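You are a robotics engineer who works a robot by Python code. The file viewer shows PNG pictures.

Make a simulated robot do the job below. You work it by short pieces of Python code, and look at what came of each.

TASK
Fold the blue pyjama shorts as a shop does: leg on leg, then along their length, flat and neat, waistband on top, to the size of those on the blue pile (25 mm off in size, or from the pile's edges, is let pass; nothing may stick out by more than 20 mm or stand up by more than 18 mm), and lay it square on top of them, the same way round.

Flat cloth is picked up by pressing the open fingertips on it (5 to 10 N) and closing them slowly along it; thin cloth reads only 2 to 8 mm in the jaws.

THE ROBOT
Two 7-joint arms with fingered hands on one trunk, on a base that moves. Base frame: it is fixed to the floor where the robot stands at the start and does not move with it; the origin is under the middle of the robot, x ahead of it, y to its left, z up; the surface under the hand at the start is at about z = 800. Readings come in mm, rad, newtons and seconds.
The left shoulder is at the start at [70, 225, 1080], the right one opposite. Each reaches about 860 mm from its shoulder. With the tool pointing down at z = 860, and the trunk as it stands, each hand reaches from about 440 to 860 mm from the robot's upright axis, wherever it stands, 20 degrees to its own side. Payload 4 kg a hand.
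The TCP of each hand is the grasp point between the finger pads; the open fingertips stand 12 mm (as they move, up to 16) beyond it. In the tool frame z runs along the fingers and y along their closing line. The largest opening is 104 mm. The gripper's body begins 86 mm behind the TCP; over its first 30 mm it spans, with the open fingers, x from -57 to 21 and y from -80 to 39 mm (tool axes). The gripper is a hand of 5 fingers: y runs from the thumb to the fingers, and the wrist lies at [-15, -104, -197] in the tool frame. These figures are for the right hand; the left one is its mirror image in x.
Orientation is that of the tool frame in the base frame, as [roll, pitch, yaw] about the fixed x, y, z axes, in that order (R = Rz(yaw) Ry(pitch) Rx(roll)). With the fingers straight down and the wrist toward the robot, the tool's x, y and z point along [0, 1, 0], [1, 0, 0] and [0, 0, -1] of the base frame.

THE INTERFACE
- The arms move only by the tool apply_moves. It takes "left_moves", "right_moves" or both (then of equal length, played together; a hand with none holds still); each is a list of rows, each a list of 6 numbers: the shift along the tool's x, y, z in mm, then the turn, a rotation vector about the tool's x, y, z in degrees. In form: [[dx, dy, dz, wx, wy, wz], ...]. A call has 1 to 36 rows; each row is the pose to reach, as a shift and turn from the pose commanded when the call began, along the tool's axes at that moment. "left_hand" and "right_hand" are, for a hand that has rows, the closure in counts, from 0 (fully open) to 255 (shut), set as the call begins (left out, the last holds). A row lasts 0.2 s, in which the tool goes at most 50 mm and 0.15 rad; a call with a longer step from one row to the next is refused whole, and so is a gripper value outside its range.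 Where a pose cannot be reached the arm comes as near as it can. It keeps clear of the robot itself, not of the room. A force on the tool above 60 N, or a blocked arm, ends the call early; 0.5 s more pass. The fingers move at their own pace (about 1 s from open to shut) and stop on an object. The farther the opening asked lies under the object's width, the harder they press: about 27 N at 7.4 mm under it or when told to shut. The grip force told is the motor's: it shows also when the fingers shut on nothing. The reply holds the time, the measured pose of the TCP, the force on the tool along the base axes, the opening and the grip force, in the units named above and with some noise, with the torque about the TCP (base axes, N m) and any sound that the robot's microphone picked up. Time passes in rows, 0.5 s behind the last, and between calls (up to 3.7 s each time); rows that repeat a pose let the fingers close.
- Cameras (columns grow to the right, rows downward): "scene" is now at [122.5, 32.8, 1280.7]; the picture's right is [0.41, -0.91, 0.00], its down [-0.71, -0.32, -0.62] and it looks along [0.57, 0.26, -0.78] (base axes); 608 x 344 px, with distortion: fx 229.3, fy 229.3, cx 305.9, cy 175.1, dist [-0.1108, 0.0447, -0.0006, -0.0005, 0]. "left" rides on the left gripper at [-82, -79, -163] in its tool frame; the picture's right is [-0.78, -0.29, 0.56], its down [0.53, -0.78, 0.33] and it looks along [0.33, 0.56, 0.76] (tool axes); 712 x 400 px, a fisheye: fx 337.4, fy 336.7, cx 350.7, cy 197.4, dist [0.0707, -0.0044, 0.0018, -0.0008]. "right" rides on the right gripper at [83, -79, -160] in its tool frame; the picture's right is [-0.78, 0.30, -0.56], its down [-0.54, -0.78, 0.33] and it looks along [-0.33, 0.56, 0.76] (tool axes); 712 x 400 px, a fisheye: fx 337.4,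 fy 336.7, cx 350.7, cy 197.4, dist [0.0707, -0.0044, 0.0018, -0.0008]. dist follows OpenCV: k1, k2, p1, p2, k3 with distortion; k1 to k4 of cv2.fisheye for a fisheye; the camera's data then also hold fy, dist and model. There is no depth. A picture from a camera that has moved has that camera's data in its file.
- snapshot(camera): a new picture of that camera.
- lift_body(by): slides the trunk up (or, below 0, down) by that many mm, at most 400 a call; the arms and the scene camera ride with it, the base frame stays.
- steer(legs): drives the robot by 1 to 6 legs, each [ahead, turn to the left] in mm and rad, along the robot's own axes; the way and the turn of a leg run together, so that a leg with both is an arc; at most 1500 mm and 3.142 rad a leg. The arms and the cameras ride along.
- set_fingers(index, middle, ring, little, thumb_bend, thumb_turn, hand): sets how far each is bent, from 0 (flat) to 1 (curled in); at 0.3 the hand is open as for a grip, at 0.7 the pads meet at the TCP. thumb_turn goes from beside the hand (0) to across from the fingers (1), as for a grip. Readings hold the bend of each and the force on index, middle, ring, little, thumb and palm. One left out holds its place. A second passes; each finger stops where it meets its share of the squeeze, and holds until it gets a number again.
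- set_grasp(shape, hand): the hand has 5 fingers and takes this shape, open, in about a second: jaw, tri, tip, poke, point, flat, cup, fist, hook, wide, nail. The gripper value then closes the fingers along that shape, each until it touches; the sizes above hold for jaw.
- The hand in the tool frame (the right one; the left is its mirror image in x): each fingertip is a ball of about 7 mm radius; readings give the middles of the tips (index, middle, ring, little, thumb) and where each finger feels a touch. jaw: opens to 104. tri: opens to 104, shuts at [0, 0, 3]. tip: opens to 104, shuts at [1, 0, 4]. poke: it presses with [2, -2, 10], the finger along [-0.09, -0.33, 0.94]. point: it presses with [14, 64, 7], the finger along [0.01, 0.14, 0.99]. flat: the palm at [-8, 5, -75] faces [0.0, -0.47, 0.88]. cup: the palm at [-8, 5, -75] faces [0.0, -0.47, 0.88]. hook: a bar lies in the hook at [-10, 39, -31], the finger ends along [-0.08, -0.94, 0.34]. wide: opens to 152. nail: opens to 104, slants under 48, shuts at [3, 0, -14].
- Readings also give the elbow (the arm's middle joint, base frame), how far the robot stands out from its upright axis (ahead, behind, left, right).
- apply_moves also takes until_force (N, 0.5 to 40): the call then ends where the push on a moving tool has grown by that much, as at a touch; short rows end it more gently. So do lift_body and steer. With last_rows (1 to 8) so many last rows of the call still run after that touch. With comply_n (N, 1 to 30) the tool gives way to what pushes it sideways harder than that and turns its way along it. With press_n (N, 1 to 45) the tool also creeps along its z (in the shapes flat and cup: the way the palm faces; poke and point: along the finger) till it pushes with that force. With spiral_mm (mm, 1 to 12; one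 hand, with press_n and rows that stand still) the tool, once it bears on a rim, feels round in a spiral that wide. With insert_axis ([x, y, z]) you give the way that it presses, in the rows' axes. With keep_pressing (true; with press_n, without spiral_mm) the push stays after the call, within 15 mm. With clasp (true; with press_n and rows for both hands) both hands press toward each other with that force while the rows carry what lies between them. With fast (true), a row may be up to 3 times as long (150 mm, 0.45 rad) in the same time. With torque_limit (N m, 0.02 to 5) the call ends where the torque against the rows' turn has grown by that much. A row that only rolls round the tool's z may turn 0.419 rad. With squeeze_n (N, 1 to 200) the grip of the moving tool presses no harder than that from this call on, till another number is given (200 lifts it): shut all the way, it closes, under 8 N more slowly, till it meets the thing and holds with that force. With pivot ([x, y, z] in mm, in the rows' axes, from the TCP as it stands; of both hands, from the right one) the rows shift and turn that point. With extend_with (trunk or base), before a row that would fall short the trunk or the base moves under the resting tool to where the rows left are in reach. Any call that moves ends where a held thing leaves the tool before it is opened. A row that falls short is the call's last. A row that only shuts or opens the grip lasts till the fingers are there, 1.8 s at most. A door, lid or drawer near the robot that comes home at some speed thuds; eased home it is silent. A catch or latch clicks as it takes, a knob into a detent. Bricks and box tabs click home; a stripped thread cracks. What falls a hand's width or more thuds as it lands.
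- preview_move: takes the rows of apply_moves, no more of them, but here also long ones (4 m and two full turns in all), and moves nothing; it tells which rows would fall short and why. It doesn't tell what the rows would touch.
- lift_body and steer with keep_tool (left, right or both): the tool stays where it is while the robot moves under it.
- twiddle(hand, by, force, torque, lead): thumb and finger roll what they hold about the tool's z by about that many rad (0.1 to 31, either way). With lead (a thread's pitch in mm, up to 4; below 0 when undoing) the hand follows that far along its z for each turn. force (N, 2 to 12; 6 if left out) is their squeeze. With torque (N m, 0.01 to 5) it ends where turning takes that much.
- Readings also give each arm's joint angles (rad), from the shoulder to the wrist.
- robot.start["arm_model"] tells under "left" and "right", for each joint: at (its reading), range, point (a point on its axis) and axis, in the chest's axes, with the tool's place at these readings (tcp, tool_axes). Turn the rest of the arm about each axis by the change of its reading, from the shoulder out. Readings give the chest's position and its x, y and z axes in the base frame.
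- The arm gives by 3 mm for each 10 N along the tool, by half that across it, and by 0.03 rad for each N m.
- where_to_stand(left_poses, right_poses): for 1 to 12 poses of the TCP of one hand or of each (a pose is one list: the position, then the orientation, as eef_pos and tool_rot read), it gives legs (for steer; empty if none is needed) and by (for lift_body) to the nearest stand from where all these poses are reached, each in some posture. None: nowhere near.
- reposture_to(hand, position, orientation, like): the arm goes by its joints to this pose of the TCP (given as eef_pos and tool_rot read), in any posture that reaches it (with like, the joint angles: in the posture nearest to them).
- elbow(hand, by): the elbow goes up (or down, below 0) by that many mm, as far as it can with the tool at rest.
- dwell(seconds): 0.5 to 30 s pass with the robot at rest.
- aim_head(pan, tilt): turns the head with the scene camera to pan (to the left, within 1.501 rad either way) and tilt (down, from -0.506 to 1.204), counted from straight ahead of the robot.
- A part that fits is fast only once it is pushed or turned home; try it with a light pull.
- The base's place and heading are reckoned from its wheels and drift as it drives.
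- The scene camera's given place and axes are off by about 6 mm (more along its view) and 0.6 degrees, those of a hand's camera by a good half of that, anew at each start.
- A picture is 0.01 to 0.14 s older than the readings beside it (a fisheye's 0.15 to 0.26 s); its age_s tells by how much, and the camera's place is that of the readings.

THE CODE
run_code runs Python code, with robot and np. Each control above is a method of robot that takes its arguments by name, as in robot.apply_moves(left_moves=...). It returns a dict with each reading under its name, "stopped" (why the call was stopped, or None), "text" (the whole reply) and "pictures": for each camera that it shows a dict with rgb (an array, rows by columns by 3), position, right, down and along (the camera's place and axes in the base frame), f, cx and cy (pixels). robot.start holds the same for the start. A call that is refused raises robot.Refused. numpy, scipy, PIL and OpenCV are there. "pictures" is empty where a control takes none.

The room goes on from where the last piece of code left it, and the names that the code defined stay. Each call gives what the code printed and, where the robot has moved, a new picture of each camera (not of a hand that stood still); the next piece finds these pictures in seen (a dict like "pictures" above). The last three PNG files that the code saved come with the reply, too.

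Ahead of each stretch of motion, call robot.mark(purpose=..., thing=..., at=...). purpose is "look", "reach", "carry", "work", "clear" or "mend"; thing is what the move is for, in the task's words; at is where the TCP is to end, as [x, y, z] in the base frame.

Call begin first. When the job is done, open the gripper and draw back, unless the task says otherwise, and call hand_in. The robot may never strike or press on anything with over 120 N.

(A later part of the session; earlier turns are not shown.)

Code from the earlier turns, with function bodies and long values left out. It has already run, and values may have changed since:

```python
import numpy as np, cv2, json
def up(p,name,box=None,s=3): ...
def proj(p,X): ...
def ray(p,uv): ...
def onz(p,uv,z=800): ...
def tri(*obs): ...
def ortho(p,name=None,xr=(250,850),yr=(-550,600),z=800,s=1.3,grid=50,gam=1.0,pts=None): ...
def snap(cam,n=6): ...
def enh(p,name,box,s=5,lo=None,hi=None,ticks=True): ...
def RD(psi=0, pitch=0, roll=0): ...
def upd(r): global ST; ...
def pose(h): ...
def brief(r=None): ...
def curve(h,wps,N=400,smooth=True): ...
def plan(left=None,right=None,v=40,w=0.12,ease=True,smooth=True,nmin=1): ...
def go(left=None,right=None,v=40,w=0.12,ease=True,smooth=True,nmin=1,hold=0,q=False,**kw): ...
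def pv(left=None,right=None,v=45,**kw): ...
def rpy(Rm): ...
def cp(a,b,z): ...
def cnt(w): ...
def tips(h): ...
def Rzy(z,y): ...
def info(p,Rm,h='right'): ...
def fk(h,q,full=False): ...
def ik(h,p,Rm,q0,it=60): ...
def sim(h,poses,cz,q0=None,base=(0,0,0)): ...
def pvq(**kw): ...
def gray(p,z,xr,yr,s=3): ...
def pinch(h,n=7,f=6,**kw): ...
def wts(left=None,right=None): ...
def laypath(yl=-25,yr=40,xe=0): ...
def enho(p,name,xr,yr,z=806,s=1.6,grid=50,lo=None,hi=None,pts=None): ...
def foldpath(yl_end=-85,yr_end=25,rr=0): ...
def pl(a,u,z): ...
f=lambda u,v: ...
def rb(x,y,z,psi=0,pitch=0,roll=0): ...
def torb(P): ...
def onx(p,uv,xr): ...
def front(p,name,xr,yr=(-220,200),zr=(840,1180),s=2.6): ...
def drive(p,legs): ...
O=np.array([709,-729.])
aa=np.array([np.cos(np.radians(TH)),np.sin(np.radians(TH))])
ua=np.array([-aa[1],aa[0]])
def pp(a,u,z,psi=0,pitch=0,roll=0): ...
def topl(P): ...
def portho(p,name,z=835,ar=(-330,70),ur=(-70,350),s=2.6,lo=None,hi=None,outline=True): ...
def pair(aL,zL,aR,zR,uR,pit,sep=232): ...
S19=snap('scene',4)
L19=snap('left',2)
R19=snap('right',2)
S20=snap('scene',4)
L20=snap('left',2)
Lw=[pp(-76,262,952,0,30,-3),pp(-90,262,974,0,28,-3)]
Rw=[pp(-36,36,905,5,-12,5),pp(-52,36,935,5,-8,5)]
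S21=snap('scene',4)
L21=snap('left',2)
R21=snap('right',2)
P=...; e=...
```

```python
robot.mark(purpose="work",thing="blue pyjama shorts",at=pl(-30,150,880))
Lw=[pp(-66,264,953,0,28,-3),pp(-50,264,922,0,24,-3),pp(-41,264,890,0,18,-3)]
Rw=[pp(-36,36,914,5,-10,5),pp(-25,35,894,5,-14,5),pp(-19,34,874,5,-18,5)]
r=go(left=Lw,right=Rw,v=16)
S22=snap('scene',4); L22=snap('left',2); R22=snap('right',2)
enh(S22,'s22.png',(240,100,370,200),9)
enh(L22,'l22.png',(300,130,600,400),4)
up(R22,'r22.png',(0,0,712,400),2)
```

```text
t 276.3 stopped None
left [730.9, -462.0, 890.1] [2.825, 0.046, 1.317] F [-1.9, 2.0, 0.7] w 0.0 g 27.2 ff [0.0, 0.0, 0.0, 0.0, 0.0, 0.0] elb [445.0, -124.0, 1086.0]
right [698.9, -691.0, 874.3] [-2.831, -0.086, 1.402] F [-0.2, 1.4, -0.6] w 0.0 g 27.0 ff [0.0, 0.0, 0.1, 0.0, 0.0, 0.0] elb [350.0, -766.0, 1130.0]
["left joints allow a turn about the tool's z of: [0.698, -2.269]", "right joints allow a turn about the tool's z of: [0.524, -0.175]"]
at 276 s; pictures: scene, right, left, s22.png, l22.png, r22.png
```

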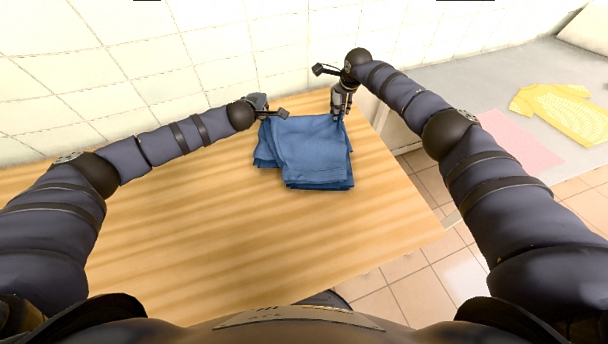

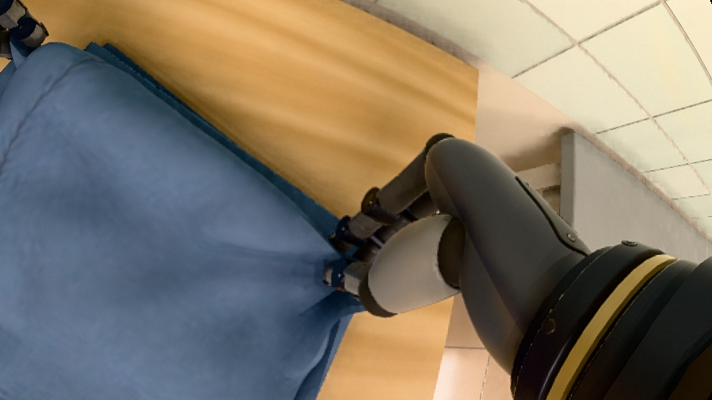

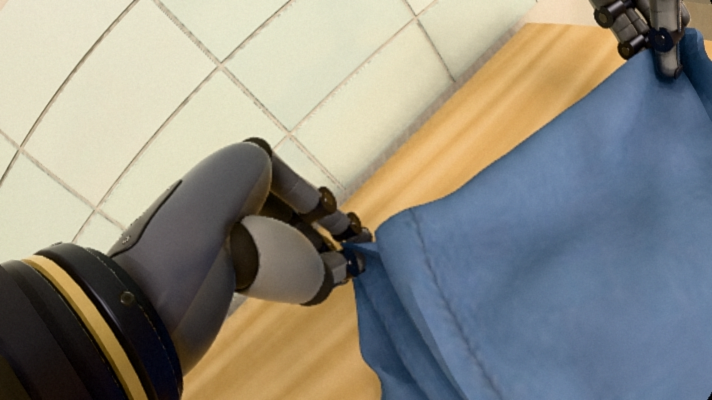

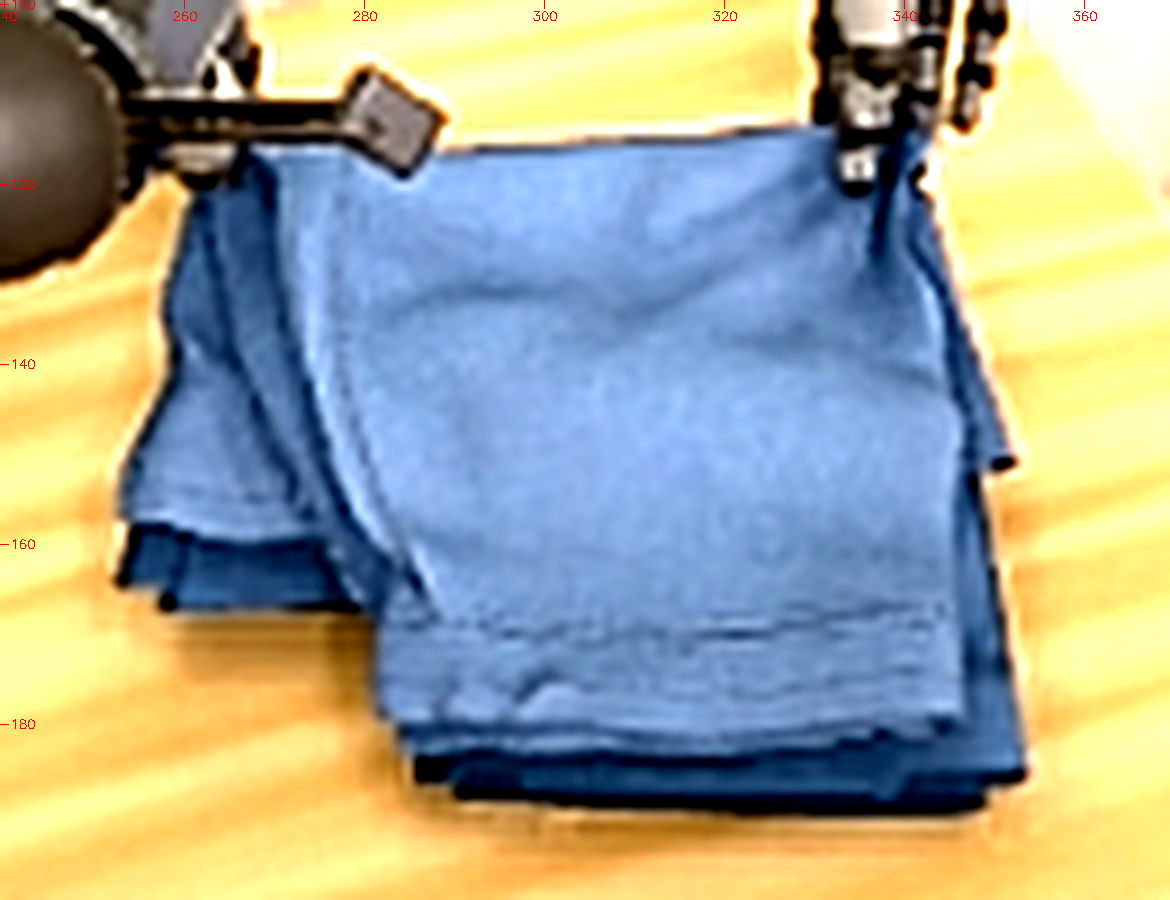

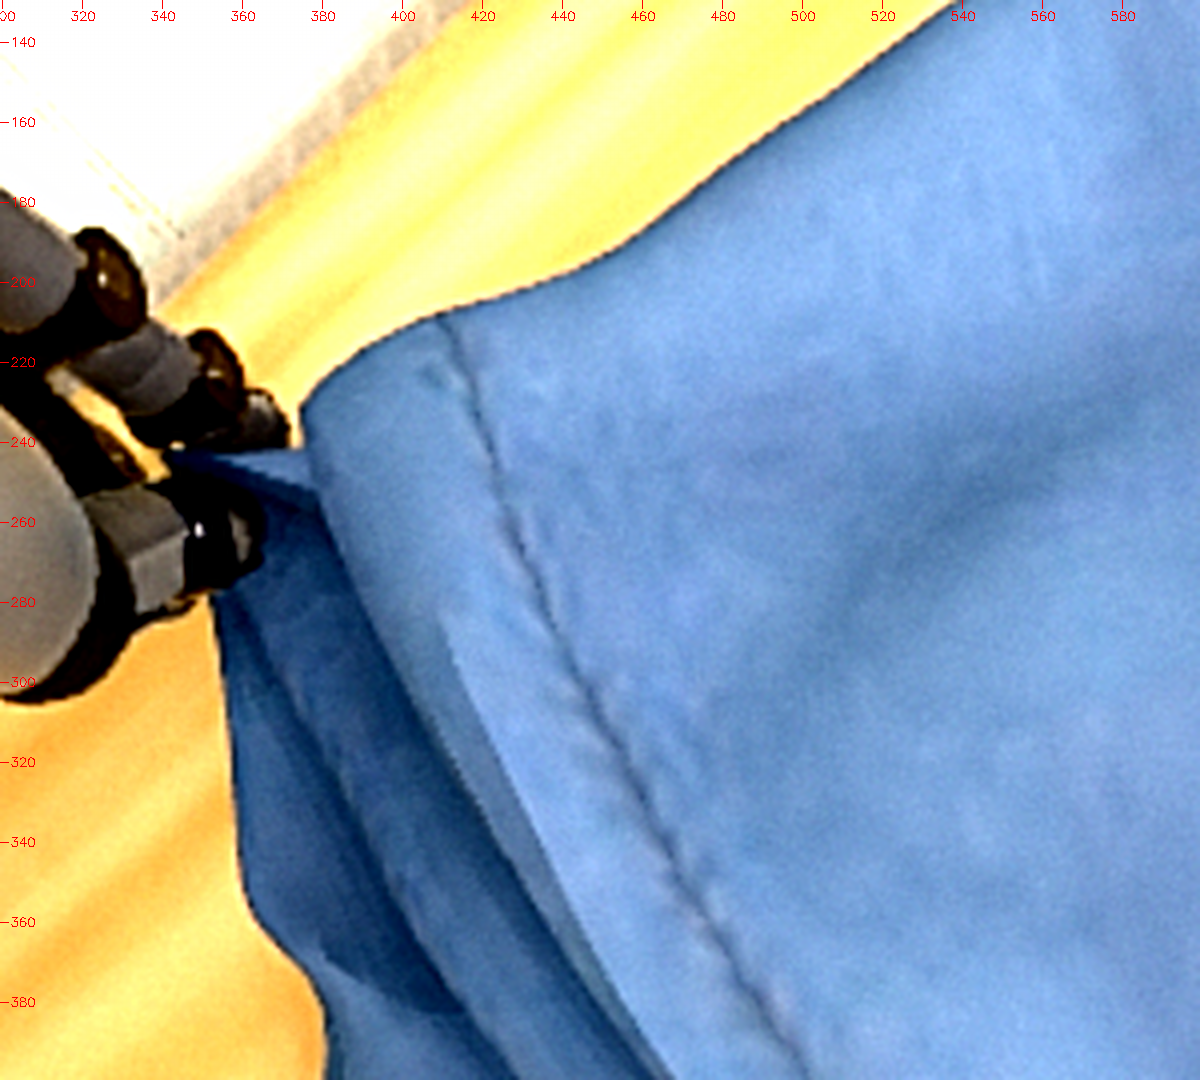

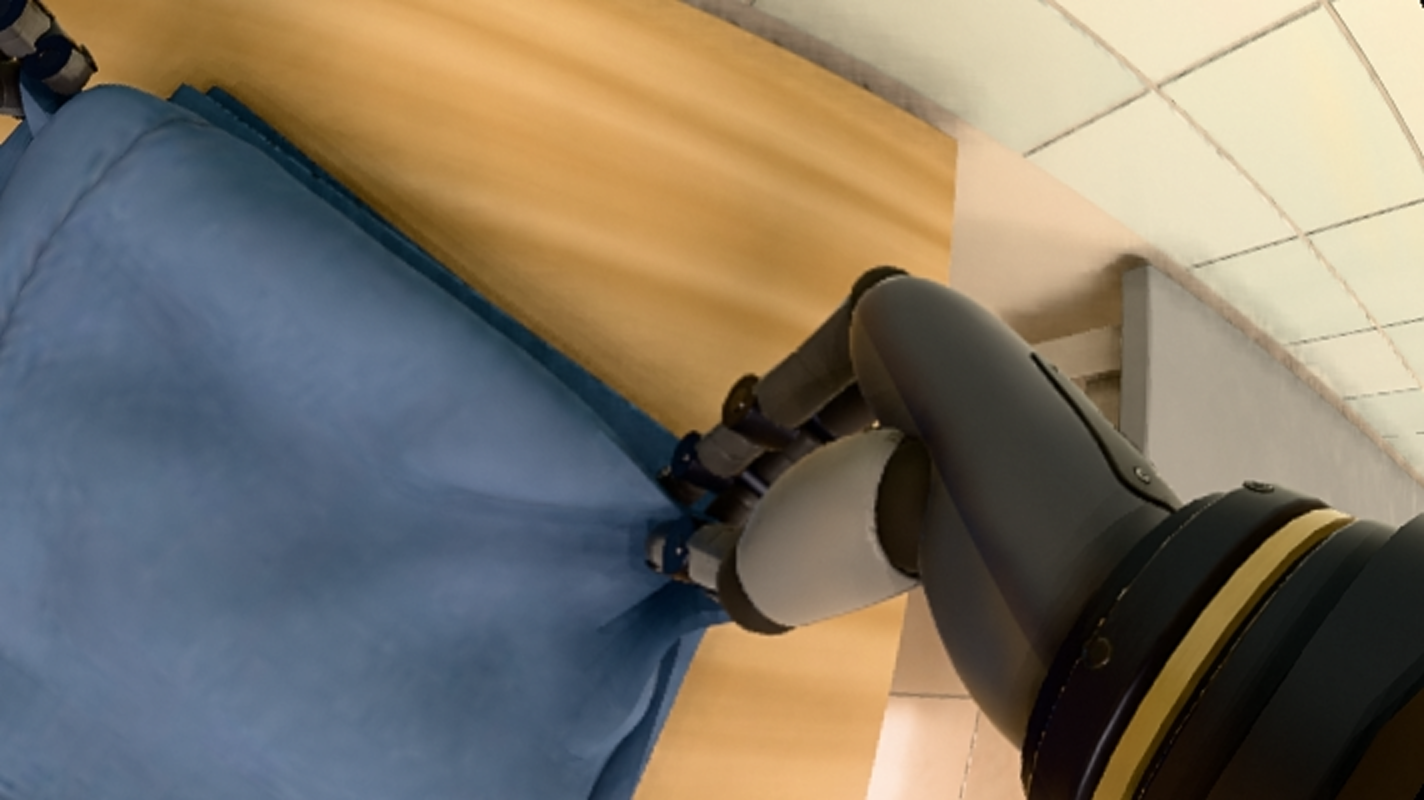

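```python
for a,b in (((360,354),(257.7,136)),((379,378),(258.3,141))):
    P,e=tri((L22,a),(S22,b)); print(topl(P),e)
print('seam apex',[topl(x) if i==0 else x for i,x in enumerate(tri((L22,(410,208)),(R22,(93,59))))])
print(topl(tips('left')))
_=portho(S22,'s22o.png',z=840,ar=(-350,70))
_=portho(R22,'r22o.png',z=850,ar=(-250,70))
enh(R22,'r22.png',(250,230,420,400),6)
```

```text
[-73. 296. 838.] [1.6, 1.6]
[-88. 293. 827.] [0.3, 0.3]
seam apex [array([-12., 223., 875.]), [1.0, 1.0]]
[[-31. 256. 888.]
 [-46. 276. 887.]
 [-41. 292. 888.]
 [-42. 308. 900.]
 [-43. 265. 888.]]
at 276 s; pictures: s22o.png, r22o.png, r22.png
```

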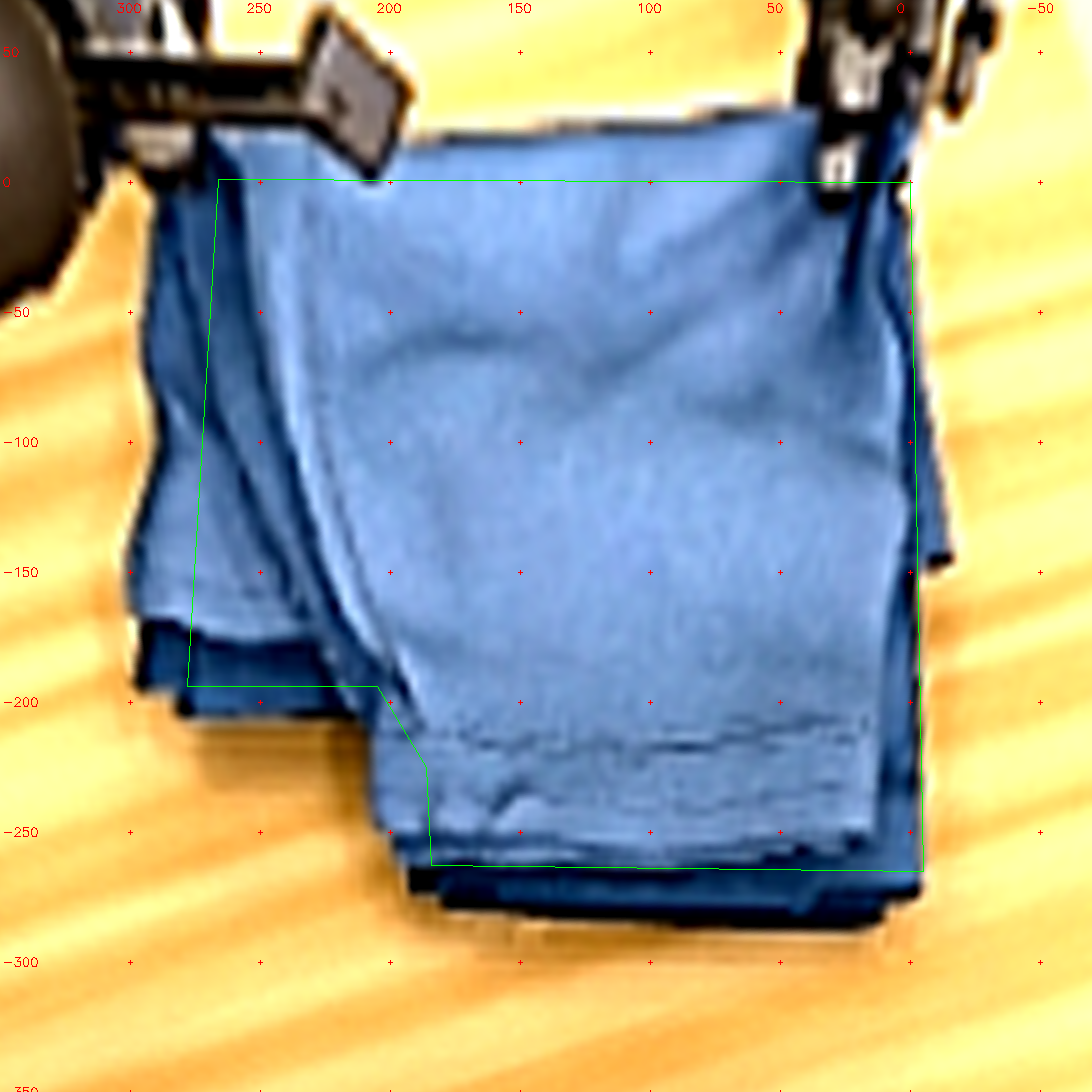

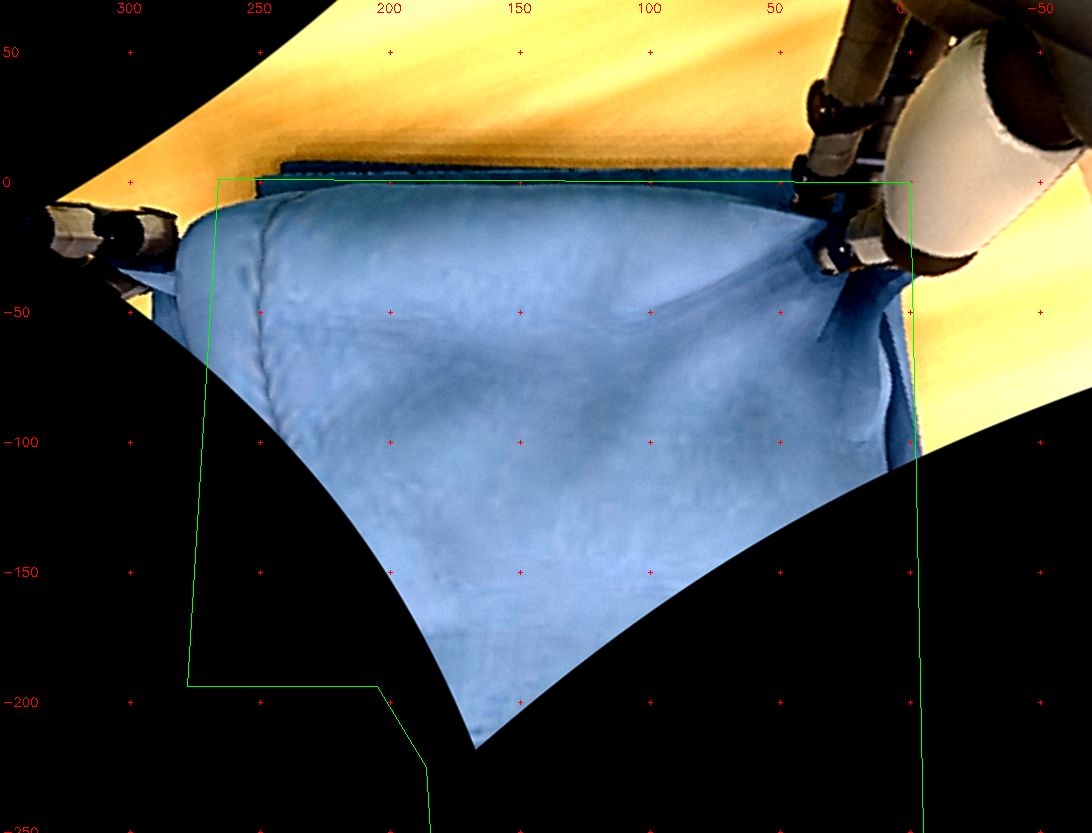

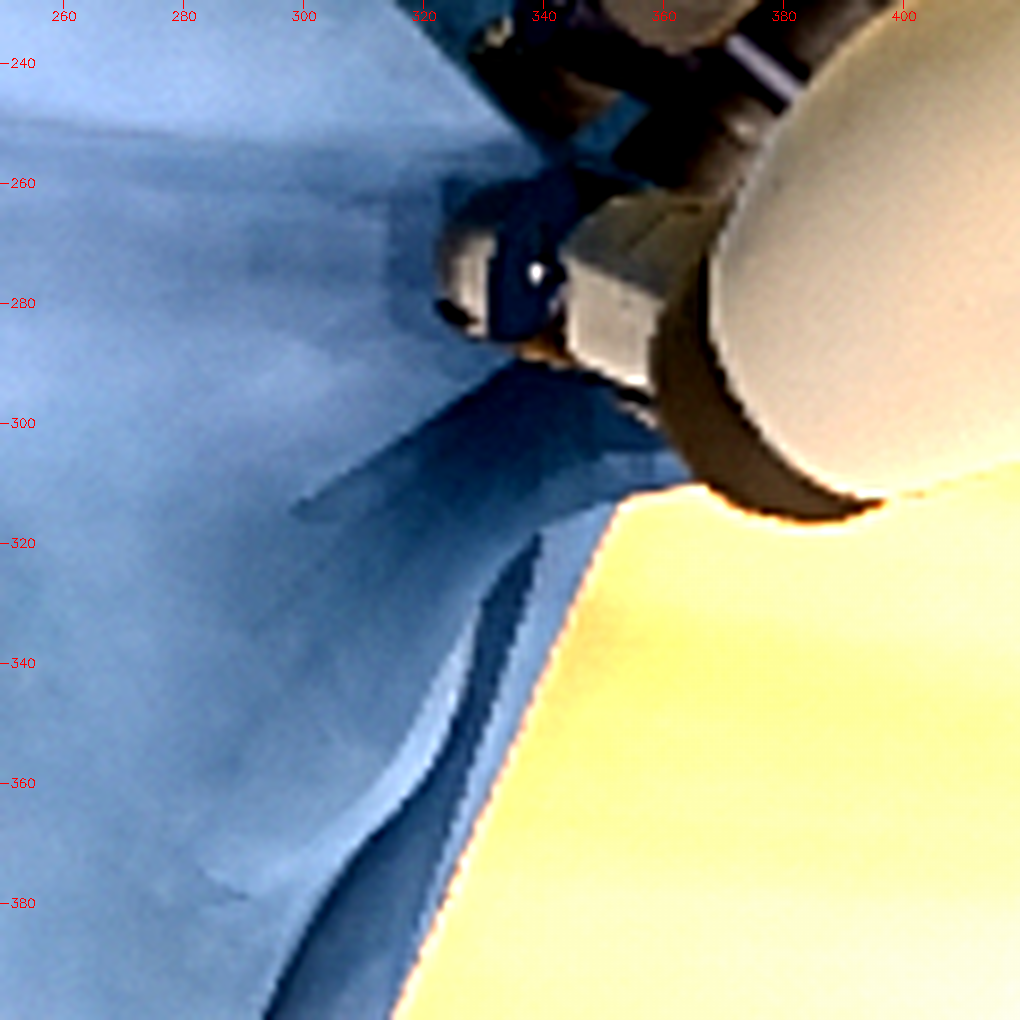

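```python
robot.mark(purpose="carry",thing="blue pyjama shorts",at=pl(-18,34,860))
r=go(left=[pp(-41,264,866,0,6,-3)],right=[pp(-18,34,860,5,-18,5)],v=8,q=True)
robot.mark(purpose="clear",thing="blue pyjama shorts",at=pl(-18,34,862))
r=go(left=[pp(-38,265,867,0,6,-3)],right=[pp(-10,33,862,5,-18,5)],v=2.5,ease=False,left_hand=cnt(30),right_hand=cnt(36))
print(topl(tips('left')),topl(tips('right')))
S23=snap('scene',4); L23=snap('left',2); R23=snap('right',2)
enh(S23,'s23.png',(240,100,370,200),9)
enh(L23,'l23.png',(290,150,540,400),4.4)
enh(R23,'r23.png',(230,160,470,400),4.4)
```

```text
t 279.0 stopped None
left [734.6, -462.5, 866.3] [3.038, 0.047, 1.33] F [-3.3, 0.1, 0.9] w 34.0 g 23.0 ff [0.0, 0.0, 0.1, 0.1, 0.1, 0.0] elb [457.0, -149.0, 1096.0]
right [706.3, -694.4, 860.9] [-2.821, -0.086, 1.392] F [-1.5, 0.0, -1.1] w 35.8 g 0.1 ff [0.0, 0.1, 0.0, 0.0, 0.0, 0.1] elb [358.0, -740.0, 1131.0]
["left joints allow a turn about the tool's z of: [0.698, -1.571]", "right joints allow a turn about the tool's z of: [0.349, 0.0]"]
[[-10. 260. 865.]
 [-13. 277. 865.]
 [-17. 294. 867.]
 [-16. 309. 878.]
 [-54. 265. 862.]] [[ 12.  42. 850.]
 [ 12.  25. 849.]
 [ 15.   8. 850.]
 [ 22.  -7. 860.]
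 [-35.  31. 866.]]
at 280 s; pictures: scene, right, left, s23.png, l23.png, r23.png
```

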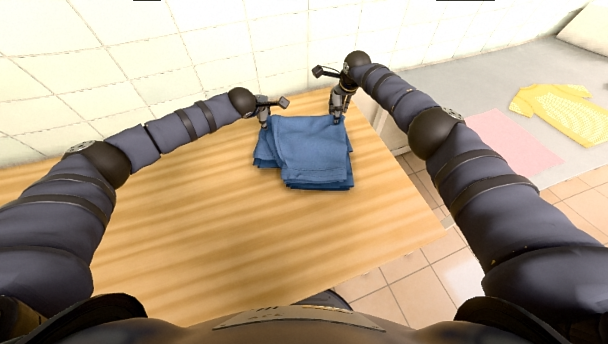

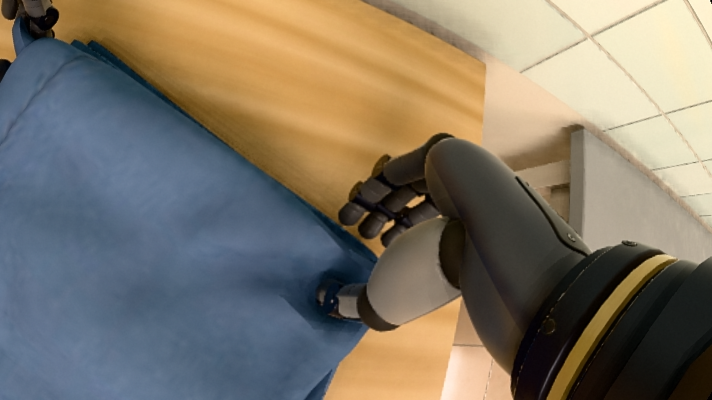

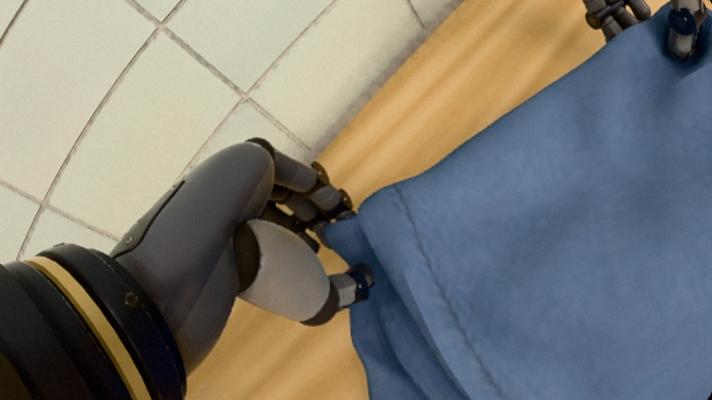

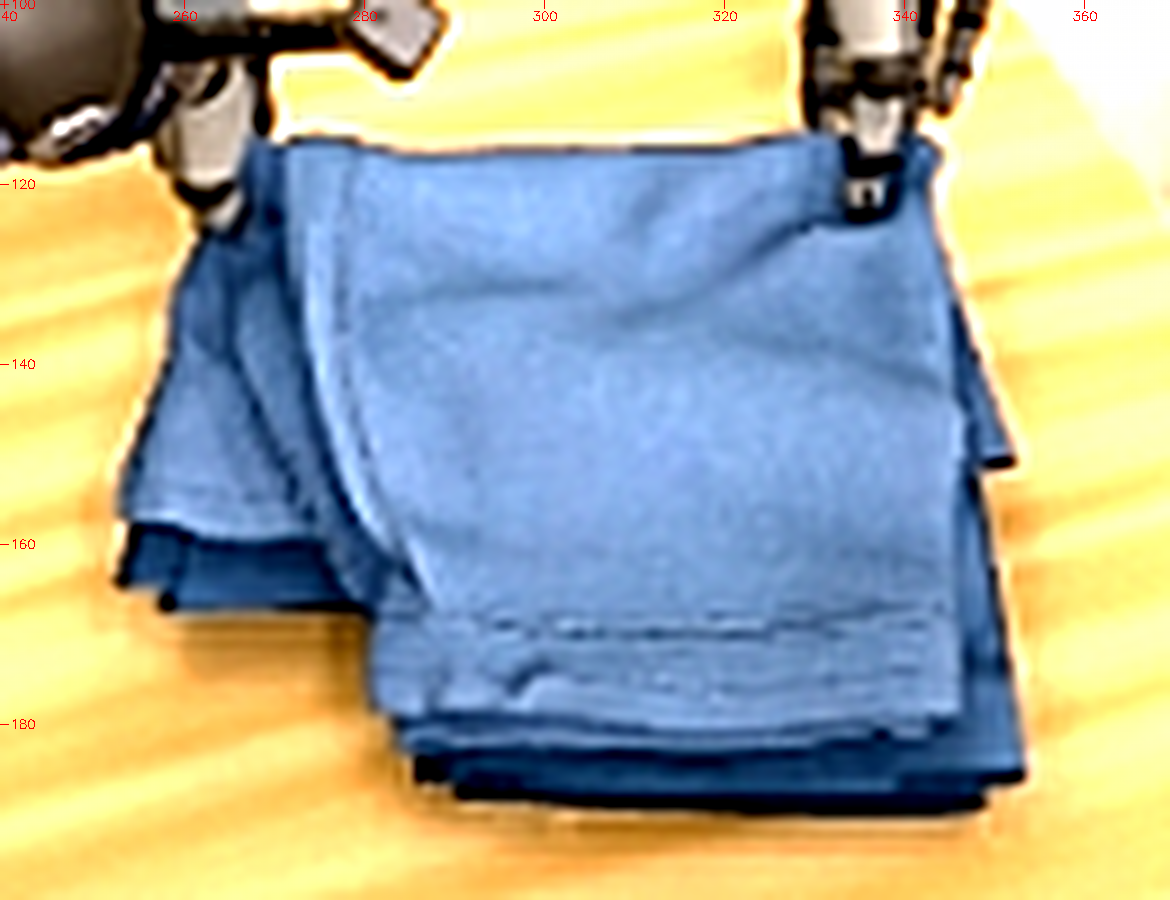

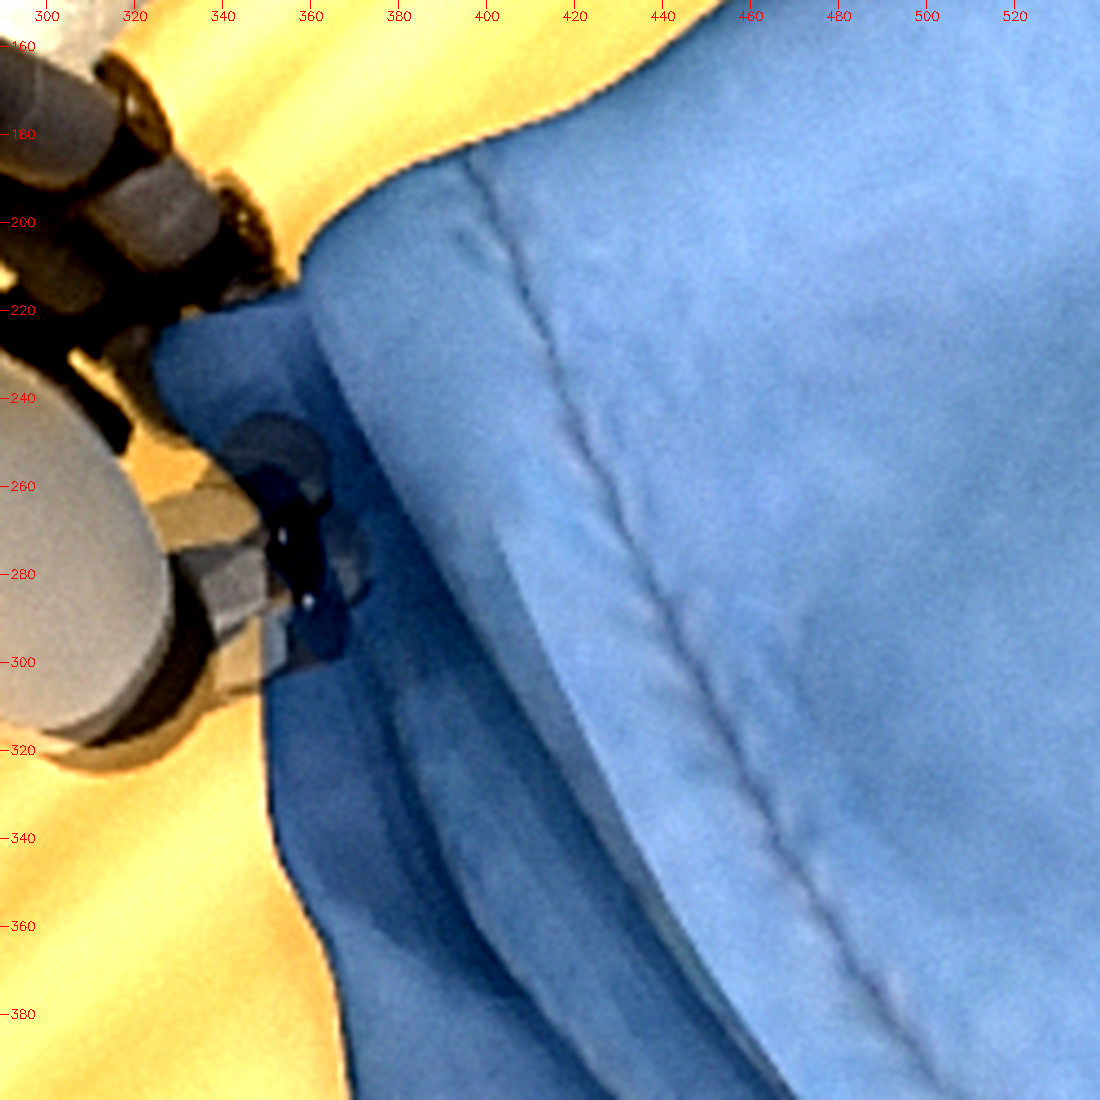

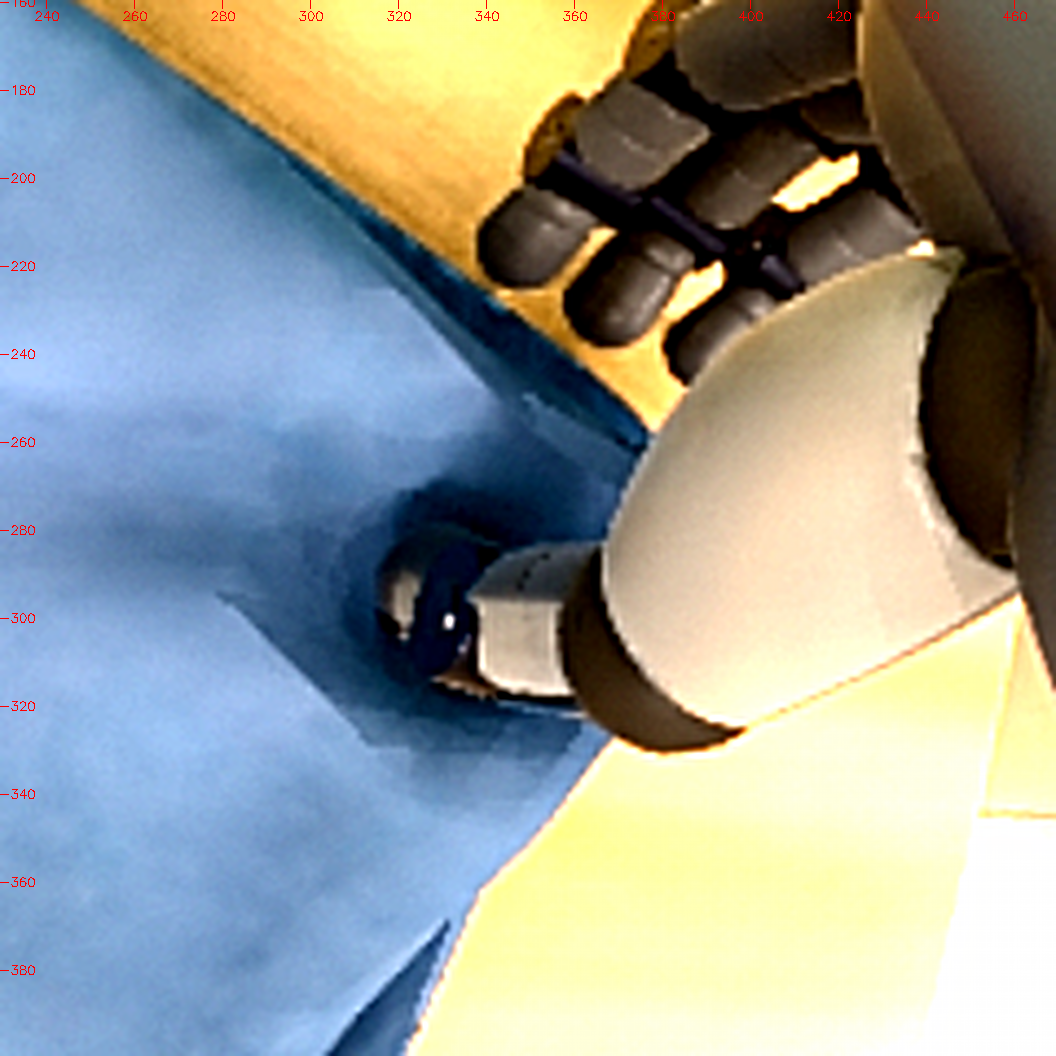

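```python
S23=snap('scene',4); L23=snap('left',3); R23=snap('right',3)
up(L23,'l23.png',(0,0,712,400),2); up(R23,'r23.png',(0,0,712,400),2)
enh(R23,'r23b.png',(0,0,200,200),5)
print(topl(L23['position']),topl(R23['position']))
```

```text
[-134.  187. 1022.] [ -39.  100. 1045.]
at 280 s; pictures: l23.png, r23.png, r23b.png
```

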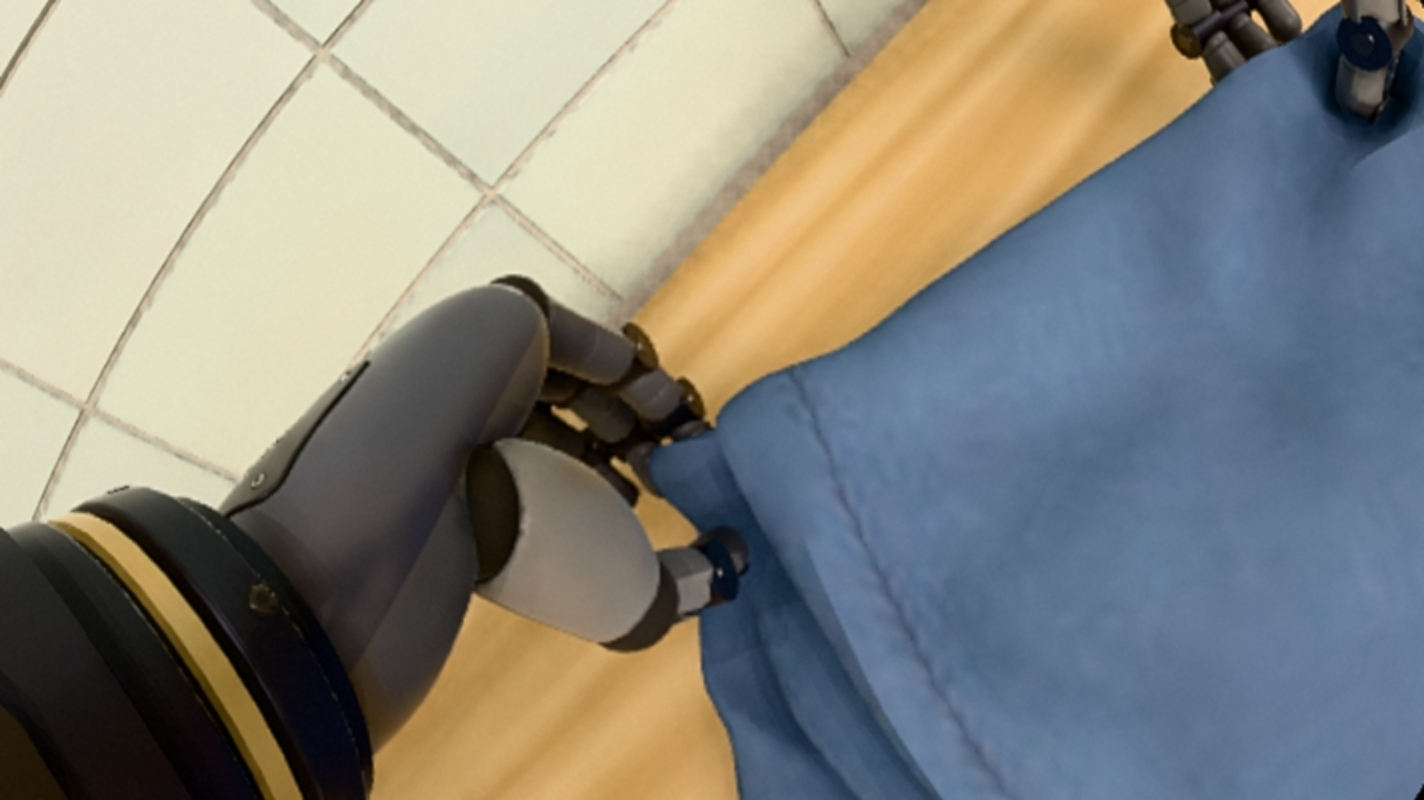

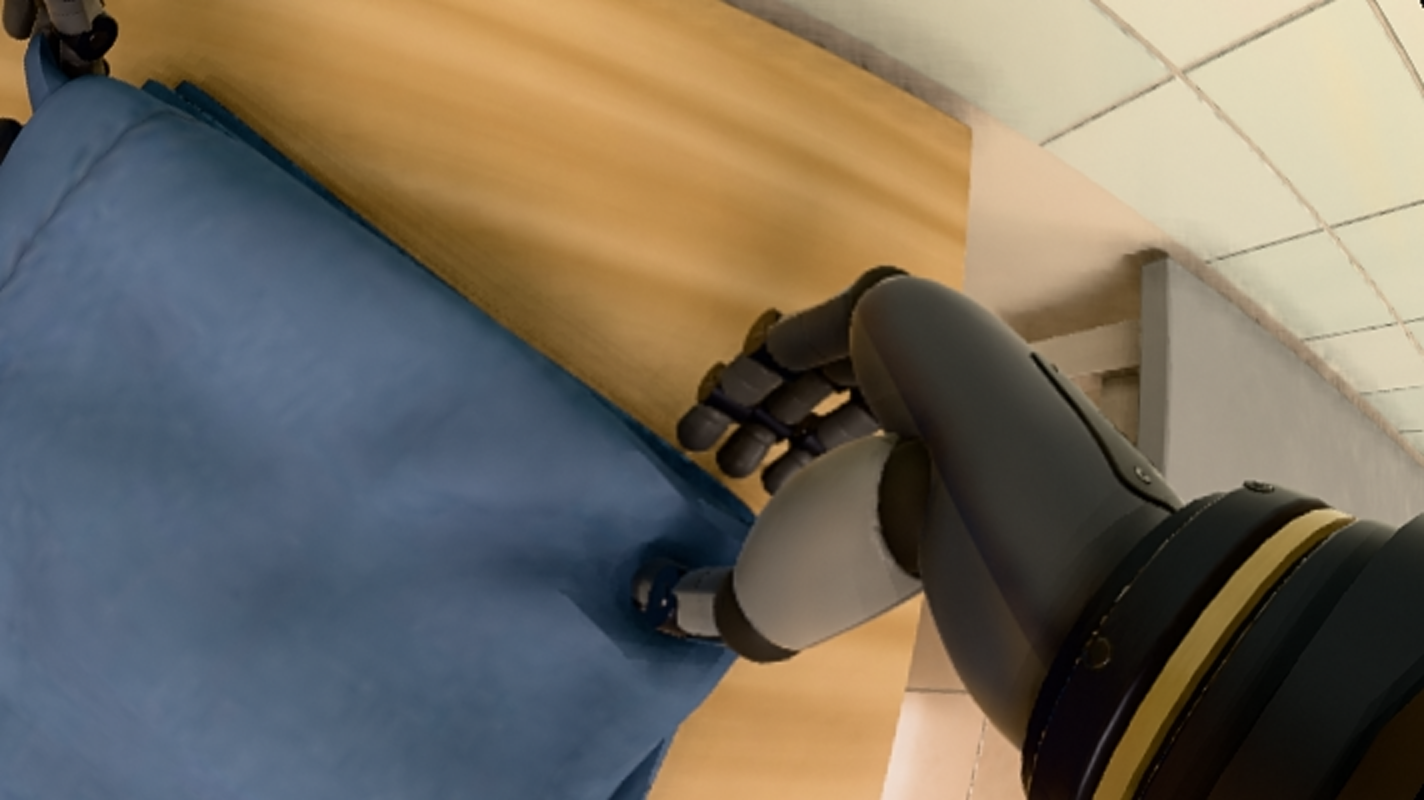

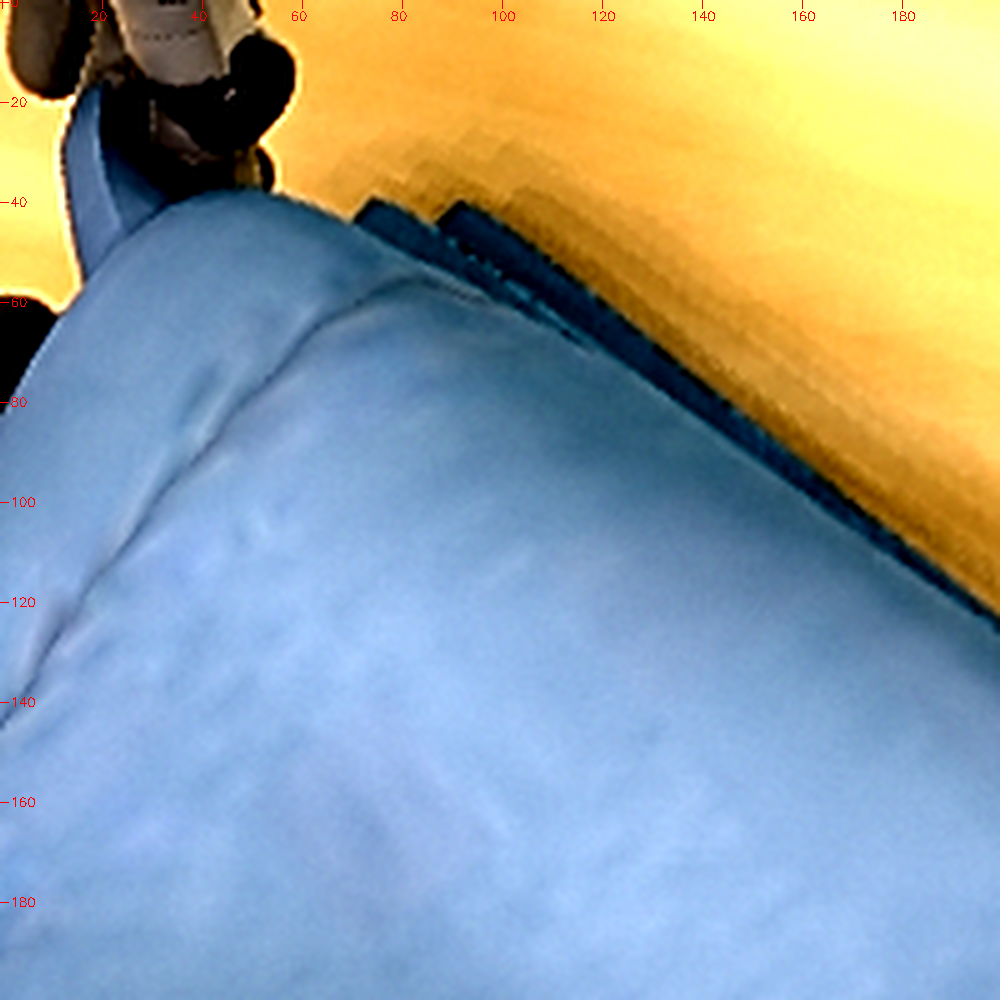

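```python
L23=snap('left',10); R23=snap('right',10)
def warp(p,A,U,z):
    P=np.concatenate([O+A[...,None]*aa+U[...,None]*ua,(np.zeros(A.shape)+z)[...,None]],-1)
    uv=proj(p,P).astype(np.float32); g=np.log(p['rgb'].astype(np.float32).mean(2)+5)
    return cv2.remap(g,uv[...,0],uv[...,1],cv2.INTER_LINEAR,borderValue=np.nan)
def sweep(p,q,ar=(-200,30),ur=(-20,310),zs=np.arange(820,900,1.5),win=12,hp=5,s=1.):
    A,U=np.meshgrid(np.arange(ar[1],ar[0],-1/s),np.arange(ur[1],ur[0],-1/s),indexing='ij'); C=[]
    G=lambda x,k:cv2.GaussianBlur(x,(0,0),k*s)
    for z in zs:
        a,b=warp(p,A,U,z),warp(q,A,U,z); m=(np.isfinite(a)&np.isfinite(b)).astype(np.float32)
        a=np.nan_to_num(a)*m; b=np.nan_to_num(b)*m
        a=(G(a,.8)/(G(m,.8)+1e-6)-G(a,hp)/(G(m,hp)+1e-6))*m; b=(G(b,.8)/(G(m,.8)+1e-6)-G(b,hp)/(G(m,hp)+1e-6))*m
        a=np.clip(a,-.02,.02); b=np.clip(b,-.02,.02)
        C.append(G(a*b,win)/np.sqrt(G(a*a,win)*G(b*b,win)+1e-14)*(G(m,win)>.5))
    C=np.array(C); return A,U,zs[C.argmax(0)],C.max(0)
def showh(A,U,H,Q,step=20,th=.35):
    js=range(5,U.shape[1],step); print('a\\u  '+' '.join('%4d'%U[0,j] for j in js))
    for i in range(10,A.shape[0],15): print('%4d '%A[i,0]+' '.join('%4d'%H[i,j] if Q[i,j]>th else '   .' for j in js))
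showh(*sweep(L23,R23,win=9))
```

```text
a\u   305  285  265  245  225  205  185  165  145  125  105   85   65   45   25    5  -15
  20    .  827    .  875  845  838  838  841  850  896  847  850  865  857  860  856  848
   5    .  835    .  877  878  880  838  841  844  845  847  850  851  820    .    .    .
 -10    .    .    .  868    .    .  838  890  844  845  848  851  853  865    .    .    .
 -25  836  863  886  821    .    .  845  893  895  863  851  851  836  863  862    .    .
 -40    .    .  821  887  886  886  863  865  881  875  866  851  851  863  863    .    .
 -55    .    .  827  833  887    .  860  856  854  854  877    .  845  862    .    .    .
 -70    .    .  830  835  844    .  850  857  854  856  857    .  854  856    .    .    .
 -85    .    .    .  836    .    .  866  853  851  857  856    .  856    .    .    .    .
-100    .    .    .    .    .    .    .  868    .  868  866  866    .    .    .    .    .
-115    .    .    .    .    .    .    .  869    .    .  866    .    .    .    .    .    .
-130    .    .    .    .    .    .  851  868    .  883    .    .    .    .    .    .    .
-145    .    .    .    .    .    .  850    .    .    .    .    .    .    .    .    .    .
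-160    .    .    .    .    .    .    .    .    .    .    .    .    .    .    .    .    .
-175    .    .    .    .    .    .    .    .    .    .    .    .    .    .    .    .    .
-190    .    .    .    .    .    .    .    .    .    .    .    .    .    .    .    .    .
at 280 s; pictures: none, as the robot has not moved
```

```python
robot.mark(purpose="clear",thing="blue pyjama shorts",at=pl(-35,285,925))
r=go(left=[pp(-30,285,873,0,6,-3),pp(-32,298,895,0,4,-3),pp(-38,285,925,0,0,-3)],right=[pp(-10,32,877,5,-16,5),pp(-18,32,898,5,-10,5),pp(-30,34,925,3,-4,4)],v=11)
S24=snap('scene',6); L24=snap('left',8); R24=snap('right',8)
enh(S24,'s24.png',(240,100,370,200),9)
up(L24,'l24.png',(0,0,712,400),2); up(R24,'r24.png',(0,0,712,400),2)
showh(*sweep(L24,R24,win=9))
```

```text
t 281.8 stopped None
left [738.6, -443.0, 925.2] [3.14, 0.056, 1.335] F [-2.1, 1.2, -1.6] w 29.9 g 0.1 ff [0.1, 0.0, 0.0, 0.1, 0.0, 0.1] elb [467.0, -137.0, 1132.0]
right [688.3, -689.0, 925.6] [-3.068, -0.071, 1.389] F [-0.9, 1.5, -1.8] w 35.5 g 0.0 ff [0.0, 0.0, 0.0, 0.0, 0.0, 0.0] elb [315.0, -838.0, 1135.0]
["left joints allow a turn about the tool's z of: [1.571, -1.571]", "right joints allow a turn about the tool's z of: [1.222, -0.349]"]
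a\u   305  285  265  245  225  205  185  165  145  125  105   85   65   45   25    5  -15
  20  820  859  878  890  896  899  881  862  869  866  866  826  821  830  833  829  856
   5    .    .  895  899  899  899  890  877  881  821  884  832  829  838  890  869  899
 -10  889    .  820  821  835  838  841  836  839  847    .  853  854  848    .  898  899
 -25  899  868  820  823  833  845  868  874  869  871  872  874  868  856    .    .  842
 -40  899  853  851  892  890  890  892  848  890  872  880  884  878  868  842  824  841
 -55  839  856    .  886  890  892    .  850  854  875  877  886  884  869  857  838    .
 -70    .  857  833  836  887  889    .  884  865  860  868  887  881  869    .    .    .
 -85    .    .  835  841  886  887  886  889  886  877  871  877    .    .    .    .    .
-100    .    .  836  845  887  883    .  890    .  878  872  898    .    .    .    .    .
-115    .    .    .  845  853    .    .    .  878  878    .  847  836    .    .    .    .
-130    .    .    .    .  851  847  847    .    .    .  878  850    .    .    .    .    .
-145    .    .    .    .    .    .  862    .    .    .  851    .    .    .    .    .    .
-160    .    .    .    .    .    .  859    .    .    .    .    .    .    .    .    .    .
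-175    .    .    .    .    .    .  856  859    .    .    .    .    .    .    .    .    .
-190    .    .    .    .    .    .    .  844    .    .    .    .    .    .    .    .    .
at 282 s; pictures: scene, right, left, s24.png, l24.png, r24.png
```

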